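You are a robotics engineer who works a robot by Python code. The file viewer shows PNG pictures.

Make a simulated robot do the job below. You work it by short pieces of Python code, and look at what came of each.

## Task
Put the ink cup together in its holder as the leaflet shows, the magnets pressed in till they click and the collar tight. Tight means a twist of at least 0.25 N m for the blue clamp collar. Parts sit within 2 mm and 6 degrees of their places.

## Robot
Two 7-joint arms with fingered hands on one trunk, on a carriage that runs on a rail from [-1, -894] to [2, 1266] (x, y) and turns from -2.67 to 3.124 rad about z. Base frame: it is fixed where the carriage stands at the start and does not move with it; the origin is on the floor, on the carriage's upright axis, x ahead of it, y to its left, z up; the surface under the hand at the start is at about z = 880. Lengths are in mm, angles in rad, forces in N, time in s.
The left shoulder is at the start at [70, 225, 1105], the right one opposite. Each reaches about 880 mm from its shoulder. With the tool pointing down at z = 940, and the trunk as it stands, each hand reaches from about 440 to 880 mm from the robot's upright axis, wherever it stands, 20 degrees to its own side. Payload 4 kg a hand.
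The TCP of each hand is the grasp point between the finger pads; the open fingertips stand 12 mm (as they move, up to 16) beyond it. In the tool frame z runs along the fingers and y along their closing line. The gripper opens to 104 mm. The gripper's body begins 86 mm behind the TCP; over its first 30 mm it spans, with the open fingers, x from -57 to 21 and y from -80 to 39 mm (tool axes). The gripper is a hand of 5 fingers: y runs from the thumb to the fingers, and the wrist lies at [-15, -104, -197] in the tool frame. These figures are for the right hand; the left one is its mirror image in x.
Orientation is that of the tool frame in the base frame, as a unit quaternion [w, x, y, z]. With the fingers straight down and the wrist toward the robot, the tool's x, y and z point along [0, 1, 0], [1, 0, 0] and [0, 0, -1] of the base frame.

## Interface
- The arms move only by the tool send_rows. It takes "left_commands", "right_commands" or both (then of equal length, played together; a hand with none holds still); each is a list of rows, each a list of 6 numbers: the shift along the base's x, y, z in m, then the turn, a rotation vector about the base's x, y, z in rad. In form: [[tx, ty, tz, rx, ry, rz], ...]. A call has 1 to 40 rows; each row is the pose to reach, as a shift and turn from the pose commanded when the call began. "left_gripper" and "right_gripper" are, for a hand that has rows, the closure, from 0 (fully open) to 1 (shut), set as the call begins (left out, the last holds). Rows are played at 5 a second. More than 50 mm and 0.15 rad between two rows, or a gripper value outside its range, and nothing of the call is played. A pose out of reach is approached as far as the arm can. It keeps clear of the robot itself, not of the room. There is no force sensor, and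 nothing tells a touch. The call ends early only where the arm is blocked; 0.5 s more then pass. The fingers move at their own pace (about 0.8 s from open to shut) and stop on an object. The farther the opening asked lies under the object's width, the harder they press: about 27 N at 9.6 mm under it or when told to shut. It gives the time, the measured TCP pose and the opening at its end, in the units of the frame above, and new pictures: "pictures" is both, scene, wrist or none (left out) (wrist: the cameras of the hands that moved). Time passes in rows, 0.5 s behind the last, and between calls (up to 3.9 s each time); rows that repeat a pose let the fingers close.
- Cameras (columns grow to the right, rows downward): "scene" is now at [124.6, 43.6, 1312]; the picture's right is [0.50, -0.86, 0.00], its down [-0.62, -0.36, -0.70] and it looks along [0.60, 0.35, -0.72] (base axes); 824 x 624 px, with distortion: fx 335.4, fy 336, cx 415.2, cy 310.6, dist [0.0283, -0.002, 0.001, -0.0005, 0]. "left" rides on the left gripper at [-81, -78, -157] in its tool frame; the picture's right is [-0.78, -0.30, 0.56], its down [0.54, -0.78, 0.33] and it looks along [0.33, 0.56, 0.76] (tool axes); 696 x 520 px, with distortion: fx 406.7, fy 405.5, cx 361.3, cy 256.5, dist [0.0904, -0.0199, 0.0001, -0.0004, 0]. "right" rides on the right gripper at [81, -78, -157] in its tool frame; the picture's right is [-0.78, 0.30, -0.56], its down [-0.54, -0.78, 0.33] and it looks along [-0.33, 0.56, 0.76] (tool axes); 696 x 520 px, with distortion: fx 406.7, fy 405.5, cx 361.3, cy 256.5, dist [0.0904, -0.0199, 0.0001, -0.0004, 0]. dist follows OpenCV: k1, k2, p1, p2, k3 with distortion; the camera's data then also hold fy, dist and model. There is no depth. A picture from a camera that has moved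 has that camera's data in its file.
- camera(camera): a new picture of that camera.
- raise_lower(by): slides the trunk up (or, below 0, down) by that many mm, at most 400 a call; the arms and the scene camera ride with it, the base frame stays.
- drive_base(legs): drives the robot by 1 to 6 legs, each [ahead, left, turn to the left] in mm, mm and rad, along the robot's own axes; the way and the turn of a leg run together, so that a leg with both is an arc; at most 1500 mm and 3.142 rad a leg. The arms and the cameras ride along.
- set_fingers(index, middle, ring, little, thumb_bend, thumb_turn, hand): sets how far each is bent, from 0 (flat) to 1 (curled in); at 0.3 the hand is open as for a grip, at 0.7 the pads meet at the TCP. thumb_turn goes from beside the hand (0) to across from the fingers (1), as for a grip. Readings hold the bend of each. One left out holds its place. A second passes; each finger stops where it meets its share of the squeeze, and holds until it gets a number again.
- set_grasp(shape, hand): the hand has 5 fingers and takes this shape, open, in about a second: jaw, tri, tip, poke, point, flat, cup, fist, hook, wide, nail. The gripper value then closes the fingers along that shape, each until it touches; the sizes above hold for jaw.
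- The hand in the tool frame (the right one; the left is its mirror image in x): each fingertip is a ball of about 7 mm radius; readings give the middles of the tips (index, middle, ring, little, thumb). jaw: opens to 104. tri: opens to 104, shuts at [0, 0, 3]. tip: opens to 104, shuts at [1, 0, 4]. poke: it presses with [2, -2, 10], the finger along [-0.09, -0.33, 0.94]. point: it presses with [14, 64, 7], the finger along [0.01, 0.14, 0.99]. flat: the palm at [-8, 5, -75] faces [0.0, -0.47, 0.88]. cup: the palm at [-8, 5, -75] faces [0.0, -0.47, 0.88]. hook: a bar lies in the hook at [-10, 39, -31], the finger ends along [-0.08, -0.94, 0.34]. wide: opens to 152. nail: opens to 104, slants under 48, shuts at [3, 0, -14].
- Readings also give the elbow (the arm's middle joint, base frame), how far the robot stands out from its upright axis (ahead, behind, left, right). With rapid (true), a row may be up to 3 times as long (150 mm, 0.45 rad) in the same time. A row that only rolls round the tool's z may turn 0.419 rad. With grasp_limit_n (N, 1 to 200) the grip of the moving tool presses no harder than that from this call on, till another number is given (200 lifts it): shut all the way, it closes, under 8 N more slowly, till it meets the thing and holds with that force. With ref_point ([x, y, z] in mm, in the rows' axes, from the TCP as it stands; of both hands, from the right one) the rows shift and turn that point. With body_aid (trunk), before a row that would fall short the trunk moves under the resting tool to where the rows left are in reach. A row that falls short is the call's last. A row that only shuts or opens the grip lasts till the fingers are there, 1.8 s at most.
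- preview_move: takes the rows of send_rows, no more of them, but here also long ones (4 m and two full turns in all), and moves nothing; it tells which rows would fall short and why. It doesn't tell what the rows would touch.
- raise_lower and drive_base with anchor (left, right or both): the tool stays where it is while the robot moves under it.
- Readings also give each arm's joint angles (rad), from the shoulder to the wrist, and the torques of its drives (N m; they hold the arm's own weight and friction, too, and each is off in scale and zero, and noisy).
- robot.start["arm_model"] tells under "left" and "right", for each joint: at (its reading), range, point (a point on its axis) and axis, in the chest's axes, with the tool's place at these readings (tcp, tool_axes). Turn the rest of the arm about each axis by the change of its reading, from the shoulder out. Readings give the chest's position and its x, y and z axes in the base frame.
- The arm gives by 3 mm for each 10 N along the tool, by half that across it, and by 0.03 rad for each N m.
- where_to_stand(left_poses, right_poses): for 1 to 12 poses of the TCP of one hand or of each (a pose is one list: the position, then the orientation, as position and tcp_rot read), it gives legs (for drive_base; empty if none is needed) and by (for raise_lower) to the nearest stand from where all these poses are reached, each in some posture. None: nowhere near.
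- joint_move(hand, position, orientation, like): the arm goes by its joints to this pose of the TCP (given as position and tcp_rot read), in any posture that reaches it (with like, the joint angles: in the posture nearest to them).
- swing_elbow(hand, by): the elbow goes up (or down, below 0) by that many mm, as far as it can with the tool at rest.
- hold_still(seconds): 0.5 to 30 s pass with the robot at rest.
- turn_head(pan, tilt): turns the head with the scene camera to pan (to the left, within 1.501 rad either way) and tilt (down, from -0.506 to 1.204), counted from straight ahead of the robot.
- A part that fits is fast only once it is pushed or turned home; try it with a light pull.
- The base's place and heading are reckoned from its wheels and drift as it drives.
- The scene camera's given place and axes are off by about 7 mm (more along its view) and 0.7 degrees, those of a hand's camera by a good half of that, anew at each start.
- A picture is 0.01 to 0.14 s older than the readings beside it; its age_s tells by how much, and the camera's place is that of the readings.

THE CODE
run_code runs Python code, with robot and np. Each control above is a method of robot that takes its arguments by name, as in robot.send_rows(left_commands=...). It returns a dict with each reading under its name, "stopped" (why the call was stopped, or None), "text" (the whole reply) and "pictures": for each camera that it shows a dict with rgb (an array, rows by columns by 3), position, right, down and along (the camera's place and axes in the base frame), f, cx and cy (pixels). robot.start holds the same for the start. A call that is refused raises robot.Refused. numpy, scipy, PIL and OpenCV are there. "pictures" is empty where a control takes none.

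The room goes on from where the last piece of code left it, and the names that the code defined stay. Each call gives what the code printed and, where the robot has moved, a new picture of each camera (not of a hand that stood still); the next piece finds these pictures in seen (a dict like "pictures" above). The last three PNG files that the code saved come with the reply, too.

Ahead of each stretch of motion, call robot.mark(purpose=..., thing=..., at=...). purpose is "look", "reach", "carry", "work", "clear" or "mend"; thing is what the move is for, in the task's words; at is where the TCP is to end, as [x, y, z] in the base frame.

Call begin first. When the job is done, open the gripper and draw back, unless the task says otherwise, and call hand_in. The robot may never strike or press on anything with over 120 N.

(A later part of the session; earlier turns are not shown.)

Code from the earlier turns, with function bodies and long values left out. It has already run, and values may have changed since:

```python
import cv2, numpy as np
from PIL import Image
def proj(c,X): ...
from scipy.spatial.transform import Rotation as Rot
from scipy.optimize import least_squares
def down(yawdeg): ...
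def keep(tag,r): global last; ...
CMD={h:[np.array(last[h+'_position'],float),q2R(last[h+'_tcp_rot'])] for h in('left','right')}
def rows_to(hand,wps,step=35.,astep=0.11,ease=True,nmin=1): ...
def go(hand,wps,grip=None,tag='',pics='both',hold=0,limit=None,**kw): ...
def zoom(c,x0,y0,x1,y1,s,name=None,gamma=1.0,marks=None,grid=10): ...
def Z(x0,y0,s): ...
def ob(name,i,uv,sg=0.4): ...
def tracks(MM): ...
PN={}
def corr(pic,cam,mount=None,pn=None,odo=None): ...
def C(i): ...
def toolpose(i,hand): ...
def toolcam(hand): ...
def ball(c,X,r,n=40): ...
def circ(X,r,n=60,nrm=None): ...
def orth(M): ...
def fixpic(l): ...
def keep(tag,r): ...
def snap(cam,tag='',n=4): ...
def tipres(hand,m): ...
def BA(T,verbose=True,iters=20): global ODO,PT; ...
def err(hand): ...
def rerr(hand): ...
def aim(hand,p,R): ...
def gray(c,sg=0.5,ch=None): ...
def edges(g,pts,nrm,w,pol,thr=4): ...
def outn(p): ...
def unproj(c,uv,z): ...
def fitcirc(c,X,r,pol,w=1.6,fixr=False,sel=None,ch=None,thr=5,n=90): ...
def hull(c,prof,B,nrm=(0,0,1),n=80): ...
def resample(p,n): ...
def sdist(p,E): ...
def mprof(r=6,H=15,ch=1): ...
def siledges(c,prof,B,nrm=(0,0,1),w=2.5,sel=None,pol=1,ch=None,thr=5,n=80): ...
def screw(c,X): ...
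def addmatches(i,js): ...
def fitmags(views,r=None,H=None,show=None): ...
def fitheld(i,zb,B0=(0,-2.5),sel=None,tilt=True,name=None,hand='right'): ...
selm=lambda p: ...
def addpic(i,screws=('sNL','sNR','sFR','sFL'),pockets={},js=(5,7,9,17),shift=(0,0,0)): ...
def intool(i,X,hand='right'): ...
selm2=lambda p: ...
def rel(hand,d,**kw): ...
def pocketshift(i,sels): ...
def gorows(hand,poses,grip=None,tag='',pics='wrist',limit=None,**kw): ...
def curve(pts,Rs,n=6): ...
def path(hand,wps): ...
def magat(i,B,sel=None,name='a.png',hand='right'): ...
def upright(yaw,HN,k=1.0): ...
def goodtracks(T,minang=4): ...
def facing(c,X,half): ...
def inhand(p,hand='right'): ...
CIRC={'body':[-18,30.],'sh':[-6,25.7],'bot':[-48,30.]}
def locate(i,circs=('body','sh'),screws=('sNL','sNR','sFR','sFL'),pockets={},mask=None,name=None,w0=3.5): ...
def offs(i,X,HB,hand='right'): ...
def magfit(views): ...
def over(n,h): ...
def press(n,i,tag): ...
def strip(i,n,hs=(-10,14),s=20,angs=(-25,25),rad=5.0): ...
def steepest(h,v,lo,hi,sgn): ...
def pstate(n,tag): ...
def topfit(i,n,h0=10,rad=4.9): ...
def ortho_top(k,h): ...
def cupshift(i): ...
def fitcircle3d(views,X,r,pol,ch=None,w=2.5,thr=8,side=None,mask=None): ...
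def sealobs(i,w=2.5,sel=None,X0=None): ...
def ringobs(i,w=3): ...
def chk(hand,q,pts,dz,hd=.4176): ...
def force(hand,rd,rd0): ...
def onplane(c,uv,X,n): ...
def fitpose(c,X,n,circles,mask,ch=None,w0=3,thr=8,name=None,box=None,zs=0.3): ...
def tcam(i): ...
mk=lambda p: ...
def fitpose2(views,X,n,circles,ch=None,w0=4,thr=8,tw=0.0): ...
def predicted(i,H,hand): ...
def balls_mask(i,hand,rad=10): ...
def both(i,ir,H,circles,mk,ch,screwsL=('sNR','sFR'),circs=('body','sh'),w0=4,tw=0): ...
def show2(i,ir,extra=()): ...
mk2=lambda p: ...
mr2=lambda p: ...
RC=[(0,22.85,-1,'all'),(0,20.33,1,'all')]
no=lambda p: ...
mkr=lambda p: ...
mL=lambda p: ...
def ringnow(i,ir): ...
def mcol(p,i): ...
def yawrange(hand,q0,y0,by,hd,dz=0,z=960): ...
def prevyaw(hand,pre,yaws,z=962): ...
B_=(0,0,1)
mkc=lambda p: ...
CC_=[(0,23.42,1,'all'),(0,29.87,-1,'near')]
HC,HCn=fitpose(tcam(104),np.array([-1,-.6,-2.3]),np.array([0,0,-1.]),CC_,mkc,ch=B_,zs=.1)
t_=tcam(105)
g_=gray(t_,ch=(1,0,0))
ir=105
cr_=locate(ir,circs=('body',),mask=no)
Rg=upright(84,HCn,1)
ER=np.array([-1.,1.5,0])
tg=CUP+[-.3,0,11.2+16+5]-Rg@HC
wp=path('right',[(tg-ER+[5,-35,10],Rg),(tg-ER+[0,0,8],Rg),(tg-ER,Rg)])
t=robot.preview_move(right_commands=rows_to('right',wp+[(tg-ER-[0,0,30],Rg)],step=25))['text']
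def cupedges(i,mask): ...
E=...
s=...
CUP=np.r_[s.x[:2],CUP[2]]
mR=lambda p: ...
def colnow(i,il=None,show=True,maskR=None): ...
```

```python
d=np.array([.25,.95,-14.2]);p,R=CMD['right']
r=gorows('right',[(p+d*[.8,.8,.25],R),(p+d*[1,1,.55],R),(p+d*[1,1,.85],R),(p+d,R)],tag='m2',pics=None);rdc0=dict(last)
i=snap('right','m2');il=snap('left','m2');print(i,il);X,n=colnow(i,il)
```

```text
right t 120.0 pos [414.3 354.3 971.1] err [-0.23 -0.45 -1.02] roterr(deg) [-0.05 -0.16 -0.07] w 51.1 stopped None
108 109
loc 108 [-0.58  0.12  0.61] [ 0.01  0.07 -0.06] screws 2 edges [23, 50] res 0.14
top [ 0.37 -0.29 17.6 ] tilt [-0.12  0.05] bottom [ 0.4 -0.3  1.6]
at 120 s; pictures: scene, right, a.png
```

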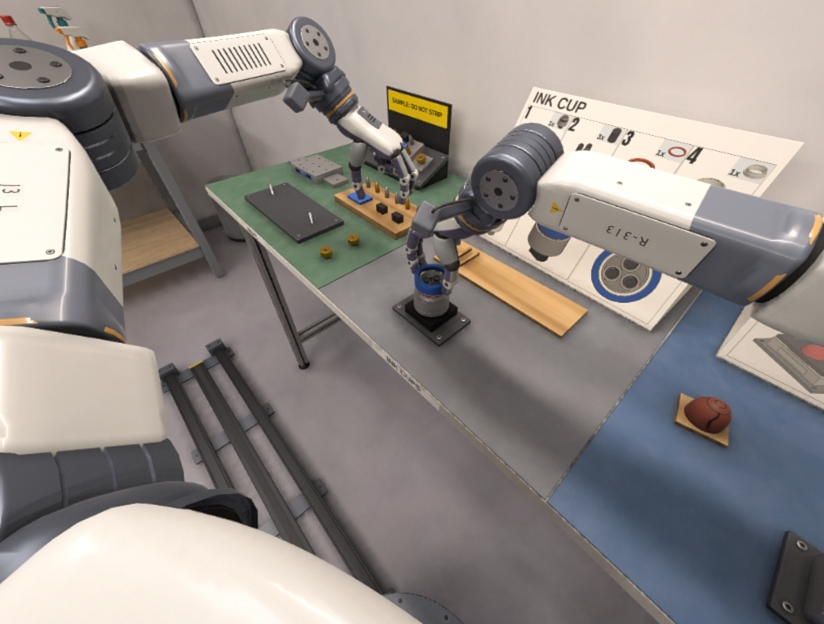

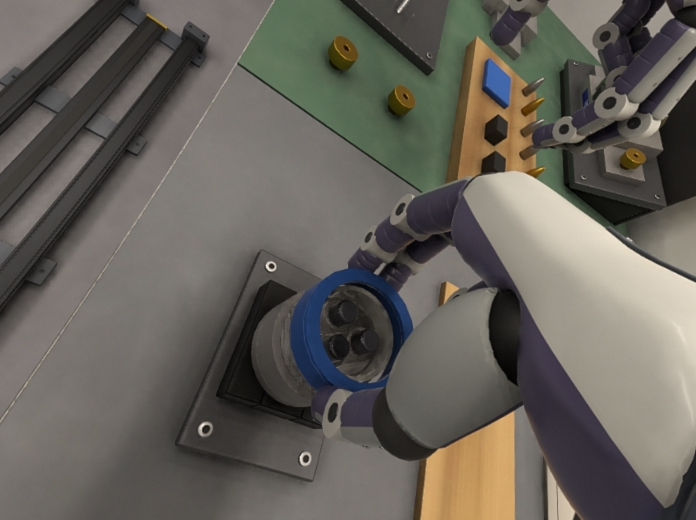

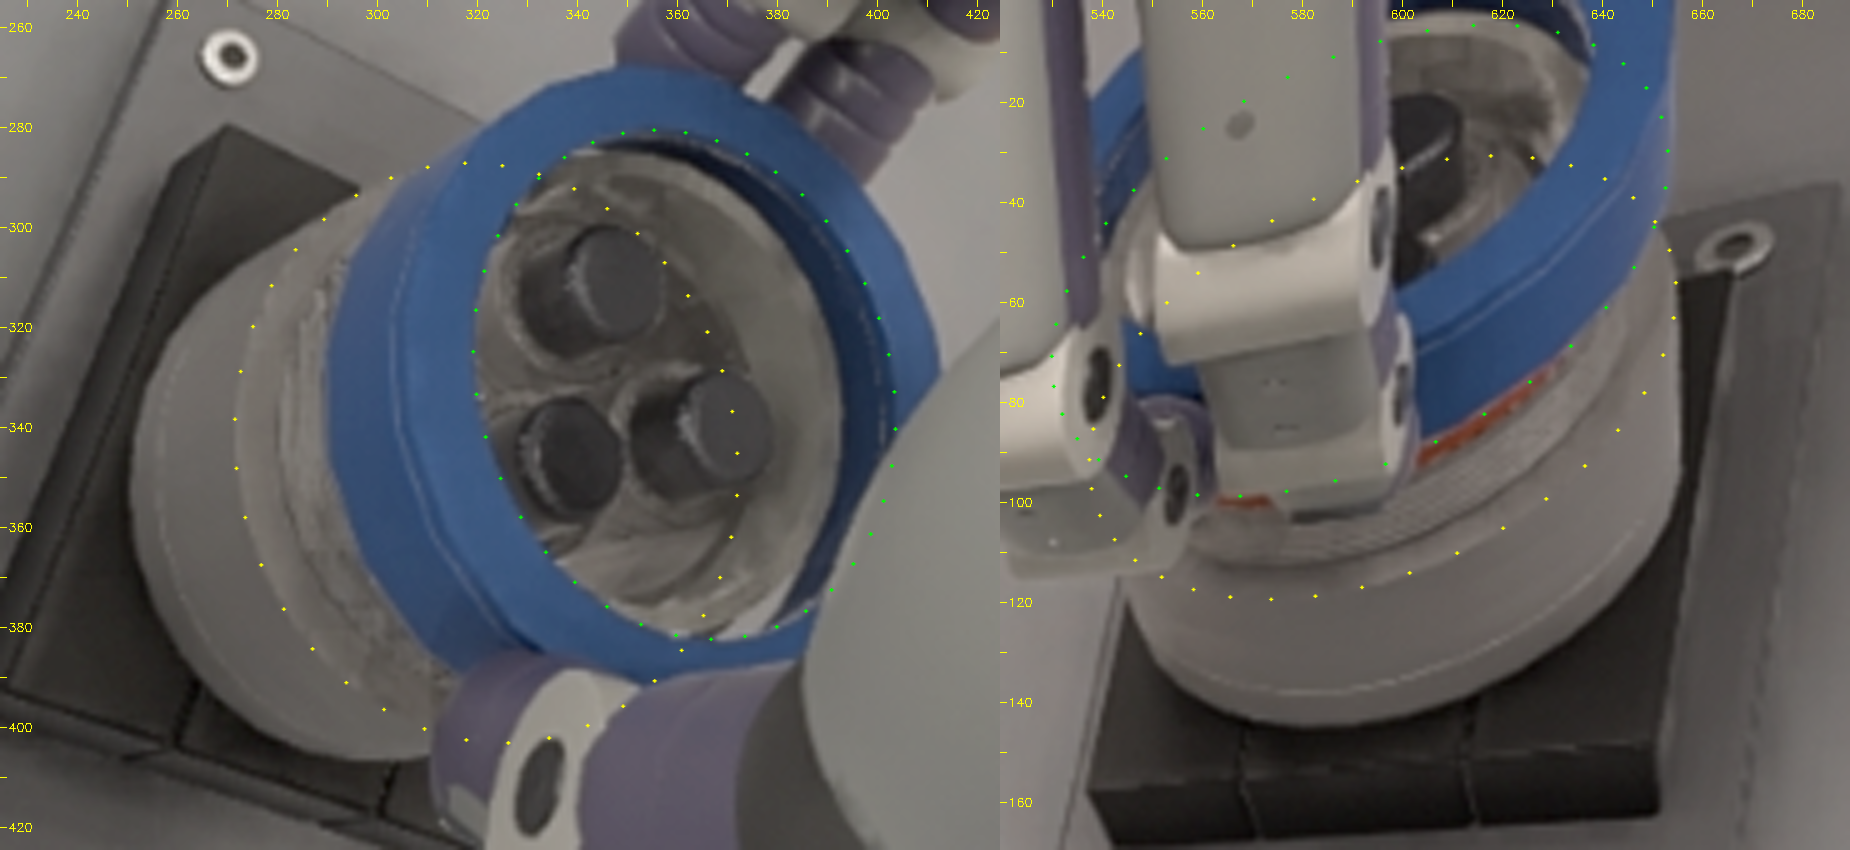

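```python
d=np.array([-.6,.2,0]);p,R=CMD['right']
r=gorows('right',[(p+d+[0,0,-dz],R) for dz in(.4,1.8,3.5,5.5,7.5,9.5)],tag='m3',pics=None);print(force('right',last,rdc0))
i=snap('right','m3');il=snap('left','m3');print(i,il);X,n=colnow(i,il)
```

```text
right t 121.4 pos [413.  355.1 966.9] err [-0.93  0.15  4.28] roterr(deg) [ 0.29 -0.29 -0.07] w 51.1 stopped None
[-0.63 -0.04 -6.66]
110 111
loc 110 [-0.14 -0.57 -1.36] [ 0.09  0.07 -0.09] screws 2 edges [13, 49] res 0.11
top [-0.5  -0.2  11.42] tilt [-0.21 -0.38] bottom [-0.44 -0.09 -4.58]
at 121 s; pictures: scene, right, a.png
```

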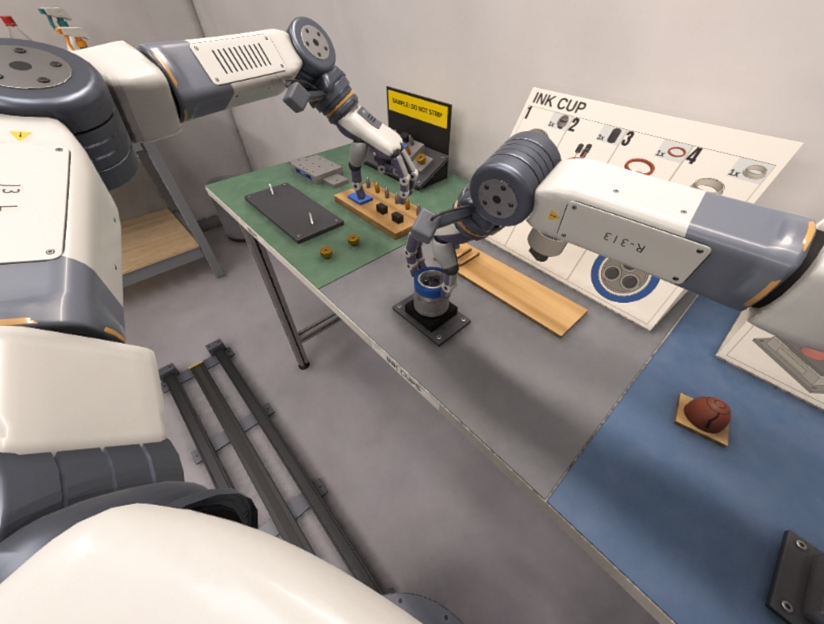

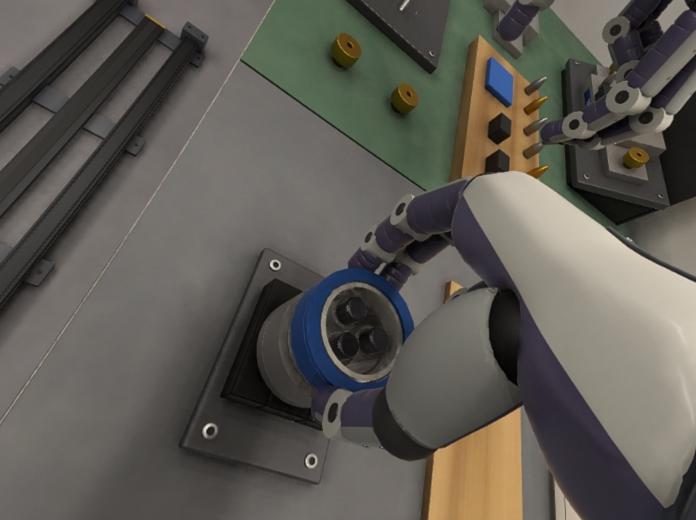

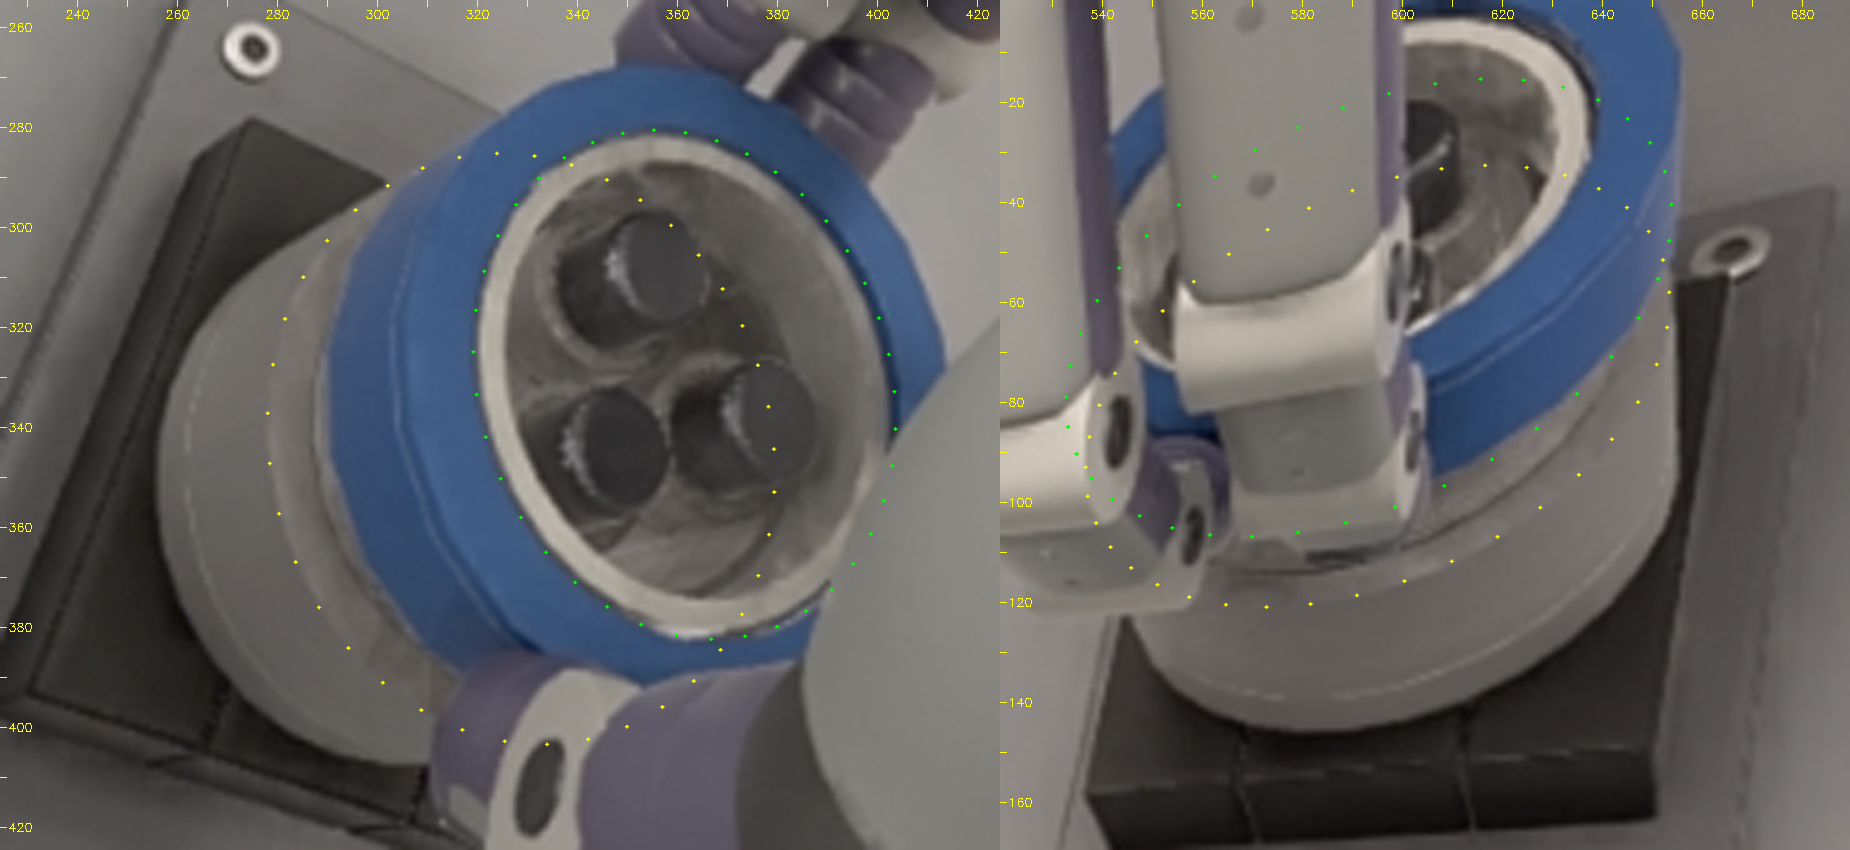

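```python
import inspect
ir=snap('right','n0'); il=snap('left','n0l'); isn=snap('scene','n0s')
print(ir,il,isn)
colnow(ir,il)
from PIL import Image
Image.fromarray(C(isn)['rgb'].astype(np.uint8)).save('s.png')
Image.fromarray(np.hstack([C(ir)['rgb'],C(il)['rgb']]).astype(np.uint8)).save('b.png')
```

```text
112 113 114
loc 112 [-0.14 -0.58 -1.36] [ 0.1   0.06 -0.09] screws 2 edges [13, 49] res 0.11
top [-0.5  -0.2  11.43] tilt [-0.22 -0.38] bottom [-0.44 -0.09 -4.57]
at 121 s; pictures: a.png, s.png, b.png
```

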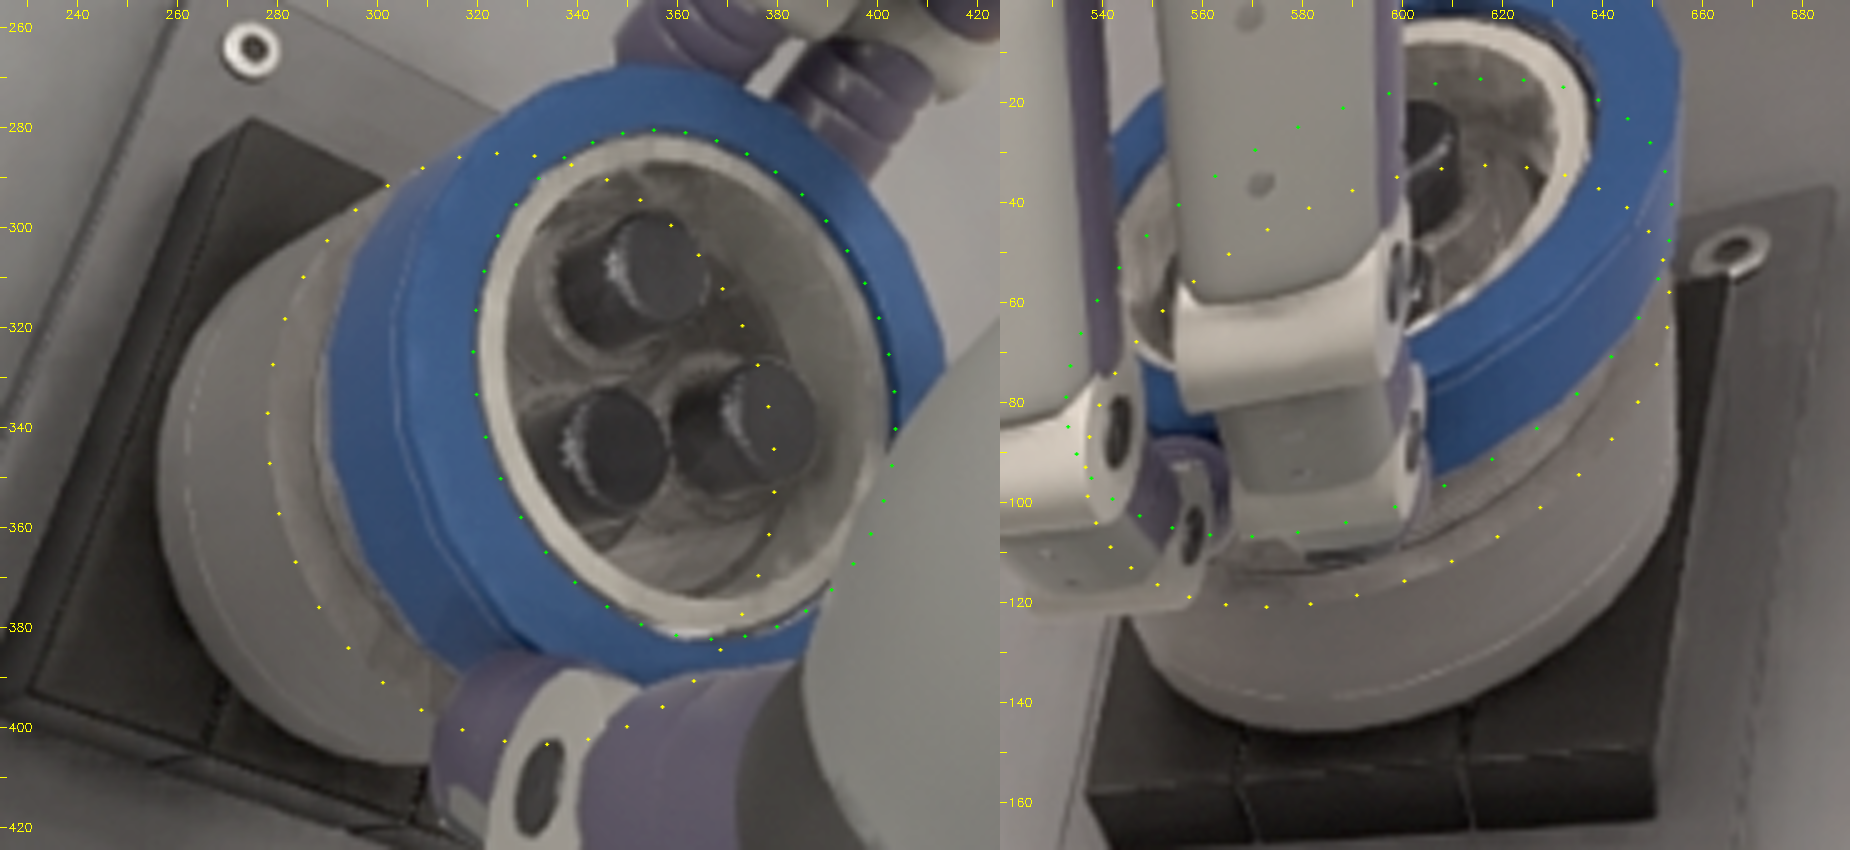

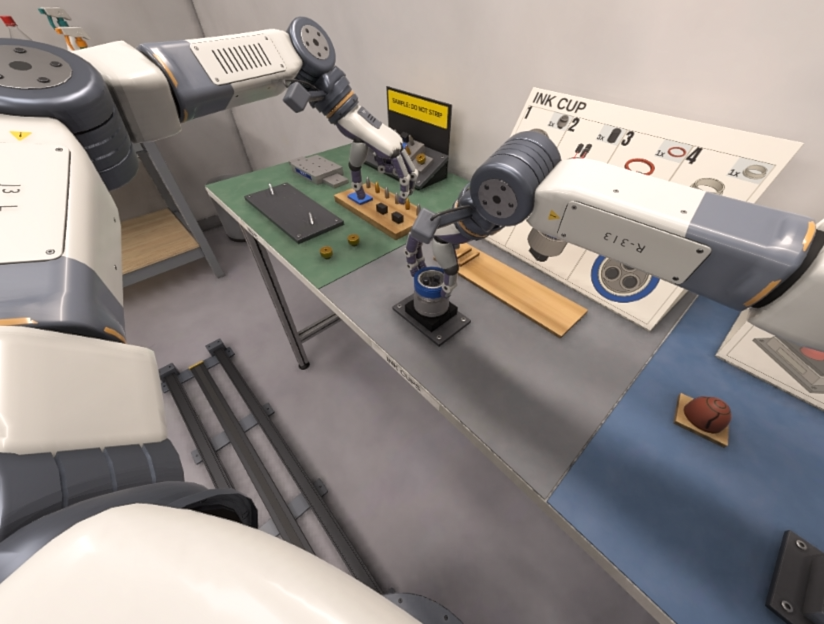

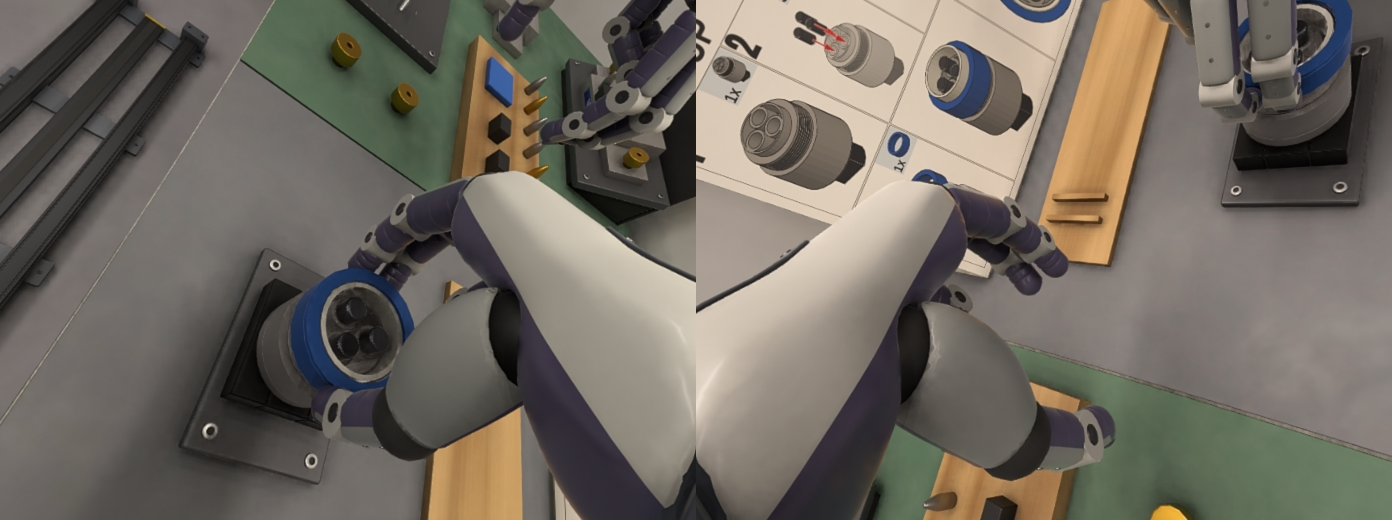

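```python
def yawof(R):
    M=R@down(0).T
    return np.degrees(np.arctan2(M[1,0],M[0,0]))
def stroke(hand,axis,y0,y1,z0,z1,hc,da=8.0,ease=True):
    n=int(np.ceil(abs(y1-y0)/da))+(1 if ease else 0)
    # trapezoid: half steps at both ends
    w=np.ones(n); 
    if ease: w[0]=w[-1]=0.5
    s=np.cumsum(w)/w.sum()
    out=[]
    for u in s:
        R=down(y0+(y1-y0)*u)
        o=R@np.array([hc[0],hc[1],0])
        out.append((np.array([axis[0]-o[0],axis[1]-o[1],z0+(z1-z0)*u]),R))
    return out
y0=yawof(CMD['right'][1]); print(y0)
AX=np.array([414.5,354.8])
ps=stroke('right',AX,y0,-4,962.6,962.6,HC)
p0,R0_=CMD['right']
rows=[list(np.r_[(p-p0)/1000,Rot.from_matrix(R@R0_.T).as_rotvec()]) for p,R in ps]
print(robot.preview_move(right_commands=rows)['text'][:600])
```

```text
83.99986240888364
right hand would fall short: row 12 (row 12: the arm would meet the robot's body; short by 0.0 mm and 0.07 rad; no clear posture reaches the last pose from here; it does with the tool turned by [0.017, 0.262, 0.0] rad about the base axes; with body_aid the robot looks for a place from which the rows are in reach)
right fingertips at the last pose, as now bent (base frame): [[448.0, 362.0, 959.0], [446.0, 344.0, 959.0], [407.0, 330.0, 1028.0], [405.0, 319.0, 1033.0], [380.0, 357.0, 960.0]]
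at 121 s; pictures: scene
```

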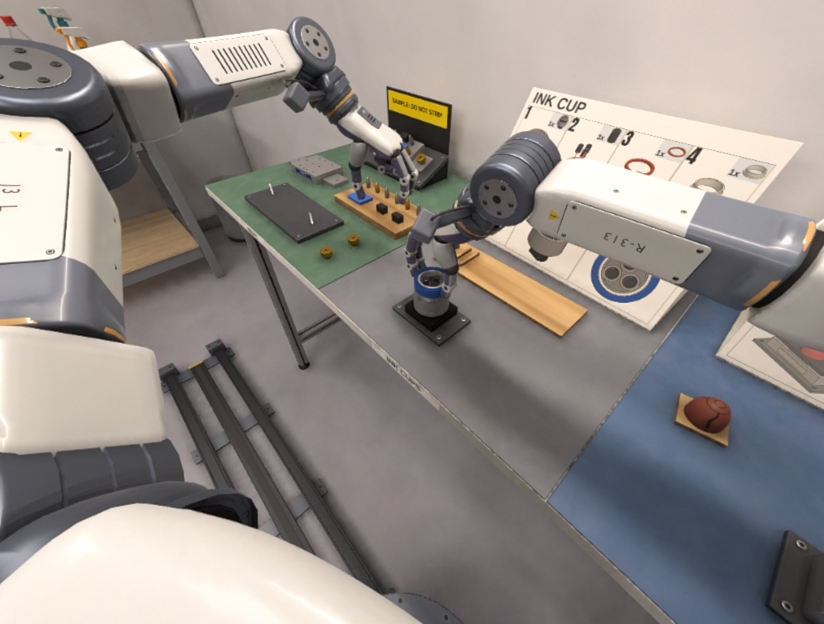

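```python
def prevrows(hand,ps):
    p0,R0_=CMD[hand]
    rows=[list(np.r_[(p-p0)/1000,Rot.from_matrix(R@R0_.T).as_rotvec()]) for p,R in ps]
    t=robot.preview_move(**{hand+'_commands':rows})['text']
    return t
ps=stroke('right',AX,y0,2,962.6,962.6,HC)
t=prevrows('right',ps); print(t[:300])
if 'fall short' not in t:
    robot.mark(purpose='work',thing='blue clamp collar',at=[float(v) for v in ps[-1][0]])
    gorows('right',ps,tag='s1',pics='wrist')
    print(last['right_joint torques'],last['right_joint angles'],last['right_fingertips'])
    ir=snap('right','s1r'); il=snap('left','s1l')
    colnow(ir,il)
```

```text
every row is in reach
right fingertips at the last pose, as now bent (base frame): [[447.0, 365.0, 959.0], [447.0, 347.0, 959.0], [410.0, 330.0, 1028.0], [409.0, 318.0, 1033.0], [380.0, 354.0, 960.0]]
right t 124.2 pos [414.7 355.  961.6] err [ 0.2  -0.75 -1.  ] roterr(deg) [-0.24 -0.09 -0.06] w 46.1 stopped None
[14.85, 3.26, 6.29, -0.6, -0.4, 0.18, 0.16] [1.81, -0.356, -1.646, 1.225, -1.93, 1.669, -1.325] [[8.7, 31.6, 3.9], [-8.2, 32.3, 4.0], [-24.9, -3.9, -65.0], [-35.7, -5.1, -69.8], [0.2, -30.8, 2.7]]
loc 116 [-0.12 -0.72 -0.79] [-0.11 -0.03  0.03] screws 2 edges [10, 48] res 0.11
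top [ 0.28 -1.22  6.7 ] tilt [0.2 0.4] bottom [ 0.22 -1.33 -9.3 ]
at 124 s; pictures: scene, right, a.png
```

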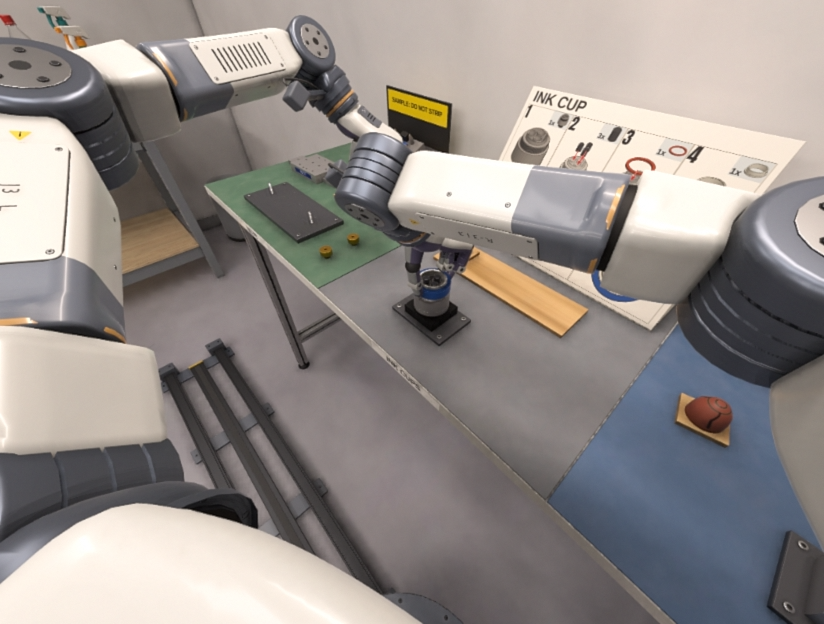

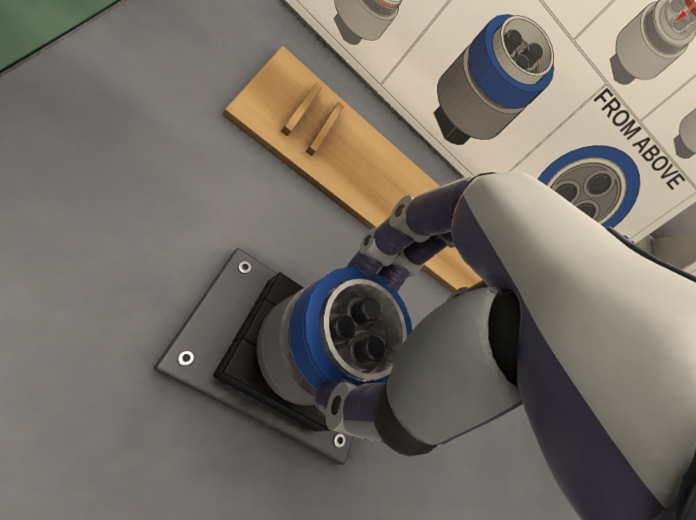

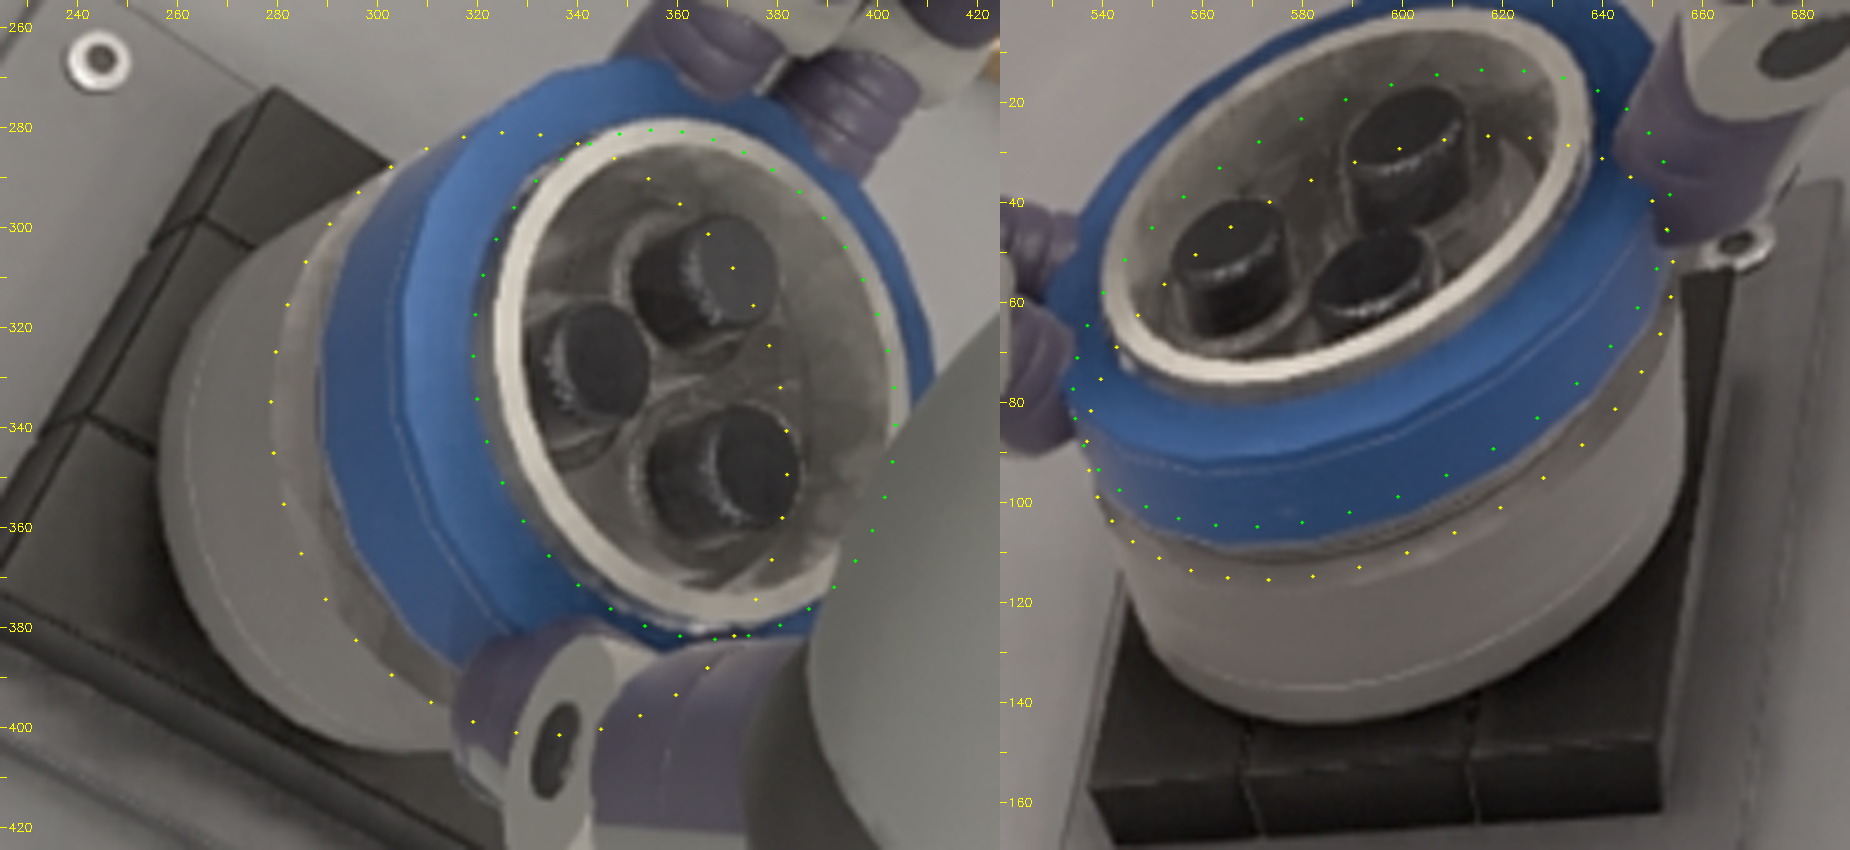

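```python
print(RC,CC_)
print(ir,il)
zoom(C(112),280,240,440,440,5,'a.png',0.8)
zoom(C(116),280,240,440,440,5,'b.png',0.8)
a=np.array(Image.open('a.png')); b=np.array(Image.open('b.png'))
Image.fromarray(np.hstack([a,b])).save('a.png')
zoom(C(117),510,0,696,180,8,'b.png',0.8)
print(force('right',last,rdc0))
```

```text
[(0, 22.85, -1, 'all'), (0, 20.33, 1, 'all')] [(0, 23.42, 1, 'all'), (0, 29.87, -1, 'near')]
116 117
[ 2.28 -3.33 -2.4 ]
at 124 s; pictures: a.png, b.png
```

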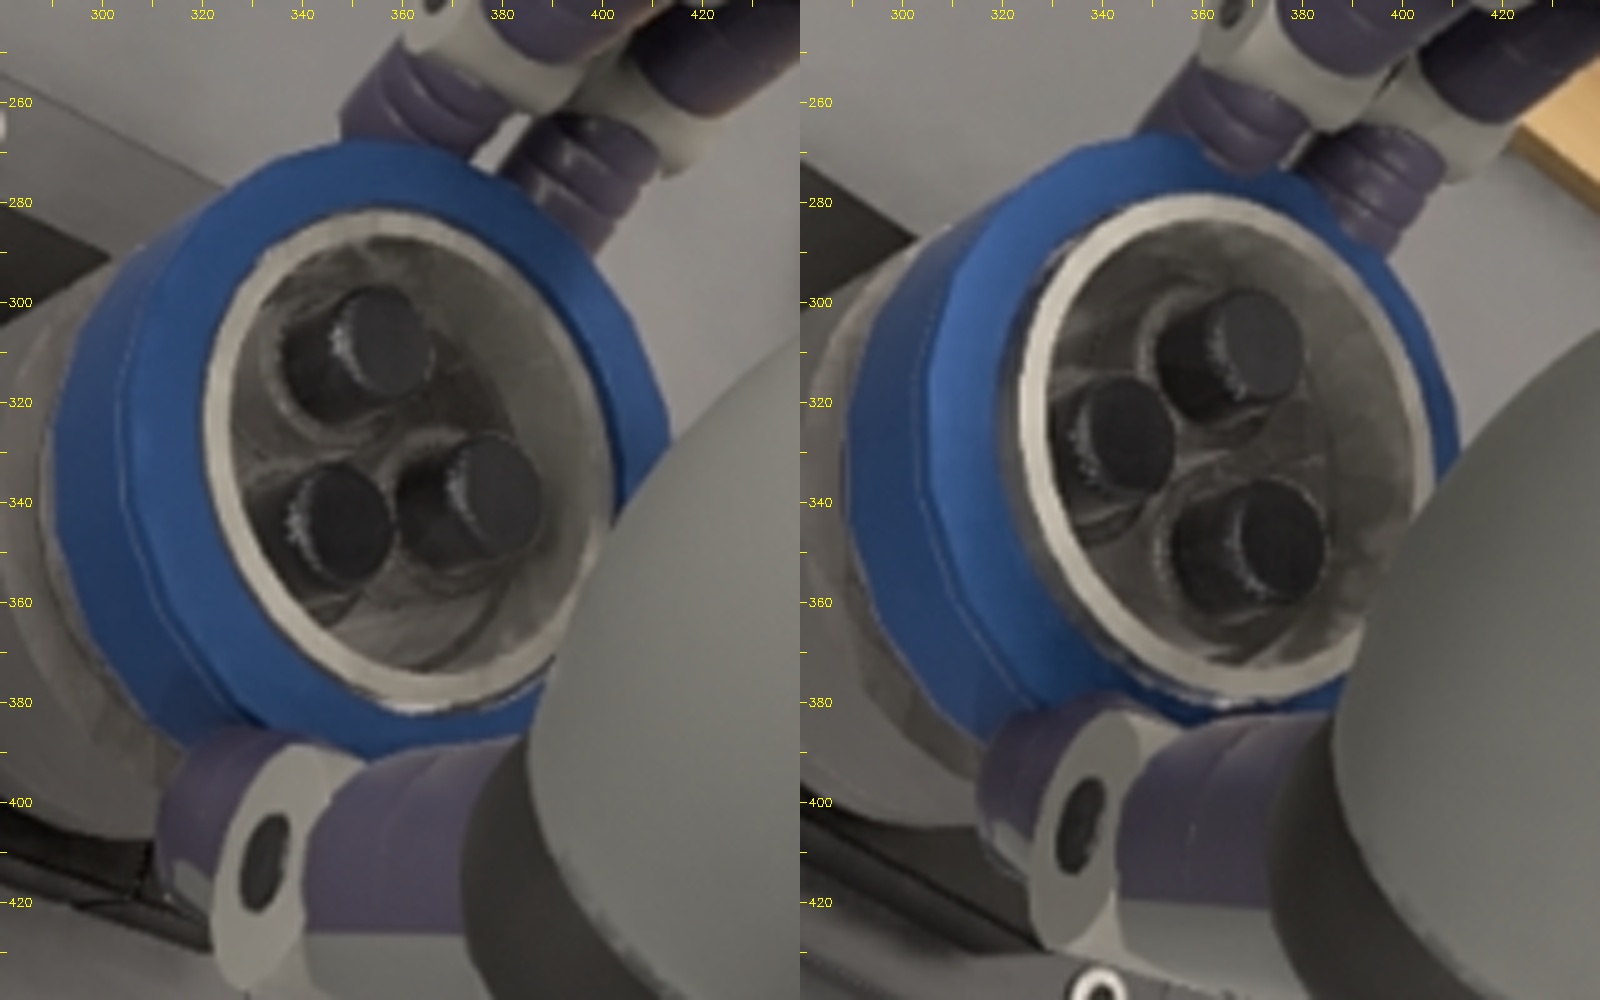

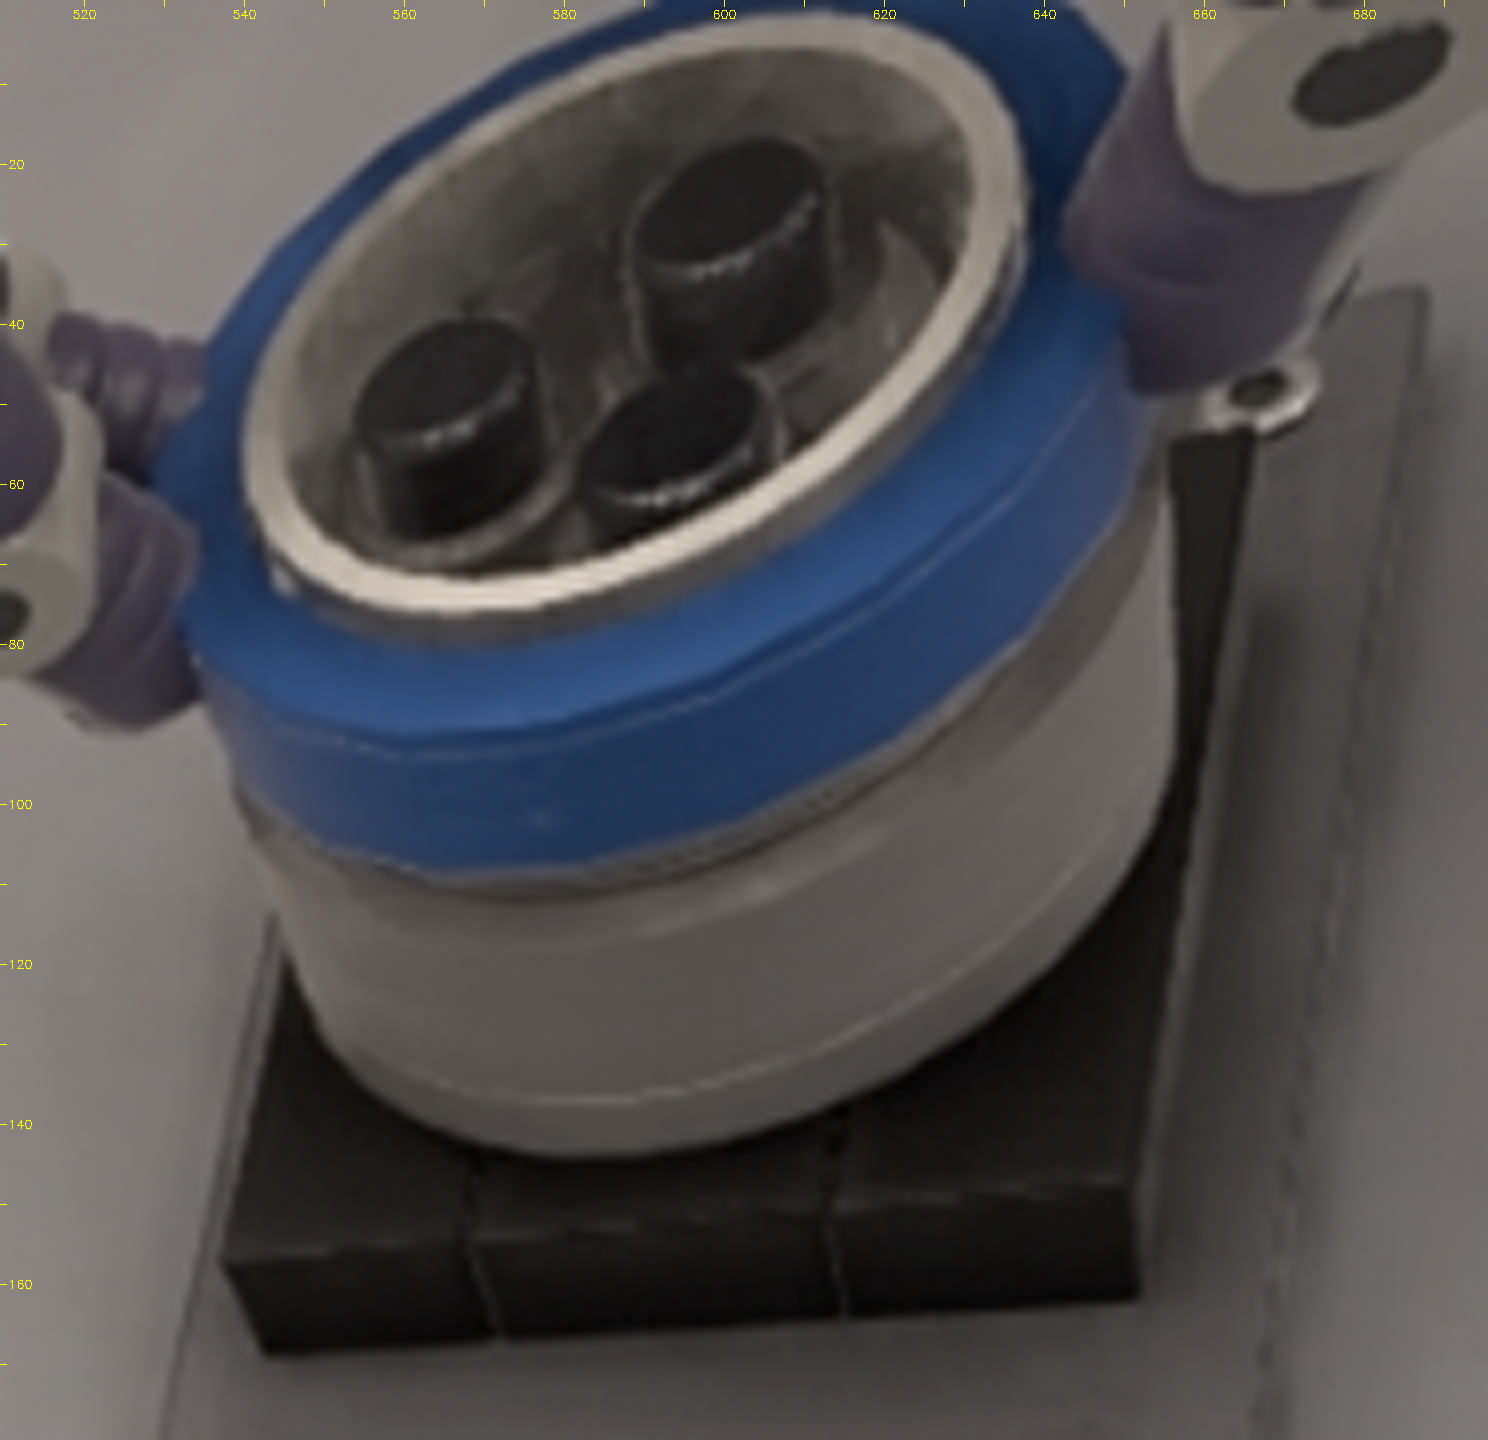

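```python
import dis
print(mR, mkc, no)
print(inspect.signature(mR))
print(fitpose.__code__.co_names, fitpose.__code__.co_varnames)
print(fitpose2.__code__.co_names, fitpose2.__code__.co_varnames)
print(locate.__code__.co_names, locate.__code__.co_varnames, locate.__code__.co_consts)
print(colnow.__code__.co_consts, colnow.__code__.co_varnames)
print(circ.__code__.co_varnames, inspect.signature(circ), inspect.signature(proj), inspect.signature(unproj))
print(type(PN), list(PN.keys()) if isinstance(PN,dict) else '')
print(C(117).keys())
```

```text
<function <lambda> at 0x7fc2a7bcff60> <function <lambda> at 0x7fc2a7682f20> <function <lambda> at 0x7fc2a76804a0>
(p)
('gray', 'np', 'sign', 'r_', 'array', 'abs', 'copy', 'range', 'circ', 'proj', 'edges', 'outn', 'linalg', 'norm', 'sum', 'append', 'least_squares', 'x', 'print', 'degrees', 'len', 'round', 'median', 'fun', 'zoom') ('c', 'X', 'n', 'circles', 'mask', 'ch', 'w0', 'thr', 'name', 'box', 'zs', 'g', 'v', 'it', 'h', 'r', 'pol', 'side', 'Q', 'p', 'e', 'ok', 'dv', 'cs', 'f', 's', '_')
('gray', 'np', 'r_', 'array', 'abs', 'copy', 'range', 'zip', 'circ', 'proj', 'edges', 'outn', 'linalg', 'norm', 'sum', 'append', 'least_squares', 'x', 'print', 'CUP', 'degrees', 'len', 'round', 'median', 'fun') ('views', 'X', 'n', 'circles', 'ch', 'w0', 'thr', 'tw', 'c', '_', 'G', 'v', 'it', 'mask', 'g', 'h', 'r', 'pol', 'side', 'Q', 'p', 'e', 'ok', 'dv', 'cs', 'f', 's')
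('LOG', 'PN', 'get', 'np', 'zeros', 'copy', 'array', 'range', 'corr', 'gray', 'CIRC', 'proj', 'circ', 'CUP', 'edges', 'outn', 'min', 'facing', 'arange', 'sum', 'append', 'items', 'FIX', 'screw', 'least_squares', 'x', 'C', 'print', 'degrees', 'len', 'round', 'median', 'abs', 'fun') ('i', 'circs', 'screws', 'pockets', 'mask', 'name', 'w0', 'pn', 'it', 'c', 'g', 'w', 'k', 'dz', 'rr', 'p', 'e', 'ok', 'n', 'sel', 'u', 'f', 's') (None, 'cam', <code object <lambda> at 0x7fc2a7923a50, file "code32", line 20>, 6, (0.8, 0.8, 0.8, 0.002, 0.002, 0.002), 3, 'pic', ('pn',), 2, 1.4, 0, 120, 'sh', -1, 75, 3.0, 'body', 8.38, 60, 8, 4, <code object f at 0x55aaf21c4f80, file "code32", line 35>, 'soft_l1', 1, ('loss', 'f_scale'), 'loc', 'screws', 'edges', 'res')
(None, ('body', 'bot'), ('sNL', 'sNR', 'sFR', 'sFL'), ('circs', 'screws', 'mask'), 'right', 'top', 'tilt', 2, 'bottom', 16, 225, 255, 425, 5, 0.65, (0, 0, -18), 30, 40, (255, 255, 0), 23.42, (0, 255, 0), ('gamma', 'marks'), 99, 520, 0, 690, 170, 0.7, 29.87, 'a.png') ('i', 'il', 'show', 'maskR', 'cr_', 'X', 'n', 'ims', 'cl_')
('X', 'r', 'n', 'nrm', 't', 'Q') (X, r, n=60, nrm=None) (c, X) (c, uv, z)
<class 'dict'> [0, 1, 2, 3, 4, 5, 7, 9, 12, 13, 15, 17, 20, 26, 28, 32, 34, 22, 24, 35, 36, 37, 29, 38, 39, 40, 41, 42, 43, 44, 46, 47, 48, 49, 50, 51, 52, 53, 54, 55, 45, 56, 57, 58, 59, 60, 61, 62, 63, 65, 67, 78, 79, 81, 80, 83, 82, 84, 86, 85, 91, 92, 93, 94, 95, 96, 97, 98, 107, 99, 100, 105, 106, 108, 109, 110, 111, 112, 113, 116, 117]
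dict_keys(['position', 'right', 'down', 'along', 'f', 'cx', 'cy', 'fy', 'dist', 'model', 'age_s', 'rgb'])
at 124 s; pictures: none, as the robot has not moved
```

```python
mL=lambda p:(p[:,1]<3)|(p[:,0]<537)&(p[:,1]<95)|(p[:,0]>641)&(p[:,1]<52)
try:
    print(no(np.zeros((3,2))), mR(np.array([[300,330],[400,400],[350,260.]])))
except Exception as e: print(e)
```

```text
[False False False] [ True  True  True]
at 124 s; pictures: none, as the robot has not moved
```

```python
cl=locate(117,circs=('bot',),screws=('sNL','sNR','sFR','sFL'),mask=lambda p:(p[:,1]<100))
cl=C(117); cr=C(116)
up=np.array([0,0,1.])
mr_=lambda p:(p[:,1]>376)|((p[:,0]>385)&(p[:,1]>335))|((p[:,0]>358)&(p[:,1]<277))|((p[:,0]>378)&(p[:,1]<294)&(p[:,1]<294-(398-p[:,0])*0.8))
print('ring L'); a=fitpose(cl,CUP+[-0.4,-0.2,11.1],up,RC,mL)
print('ring R'); b=fitpose(cr,CUP+[-0.4,-0.2,11.1],up,RC,mr_)
print(a,b)
print('ring both'); rb=fitpose2([(cl,mL),(cr,mr_)],CUP+[-0.4,-0.2,11.1],up,RC)
print(rb)
zoom(cl,510,0,696,180,6,'b.png',0.8,marks=[(proj(cl,circ(CUP+[0,0,11.1],22.85,40)),(255,0,0)),(proj(cl,circ(CUP+[0,0,7],29.87,40)),(0,255,0)),(proj(cl,circ(CUP+[0,0,-9],29.87,40)),(0,255,255)),(proj(cl,circ(CUP+[0,0,-18],30,40)),(255,255,0)),(proj(cl,circ(CUP+[0,0,-46.4],30,40)),(255,255,0))])
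```

```text
loc 117 [ 0.13 -1.96 -0.64] [-0.06 -0.01  0.09] screws 2 edges [47] res 0.14
ring L
pose [414.53 353.97 967.06] tilt [ 0.24 -0.12] [107, 119] 0.063
ring R
pose [414.41 354.3  967.42] tilt [ 0.31 -0.13] [86, 98] 0.052
(array([414.53, 353.97, 967.06]), array([ 0., -0.,  1.])) (array([414.41, 354.3 , 967.42]), array([ 0.01, -0.  ,  1.  ]))
ring both
rel. to cup [ 0.14 -0.29 10.8 ] tilt [ 0.26 -0.2 ] [107, 119, 86, 98] 0.059
(array([414.43, 354.27, 967.38]), array([ 0., -0.,  1.]))
at 124 s; pictures: b.png
```

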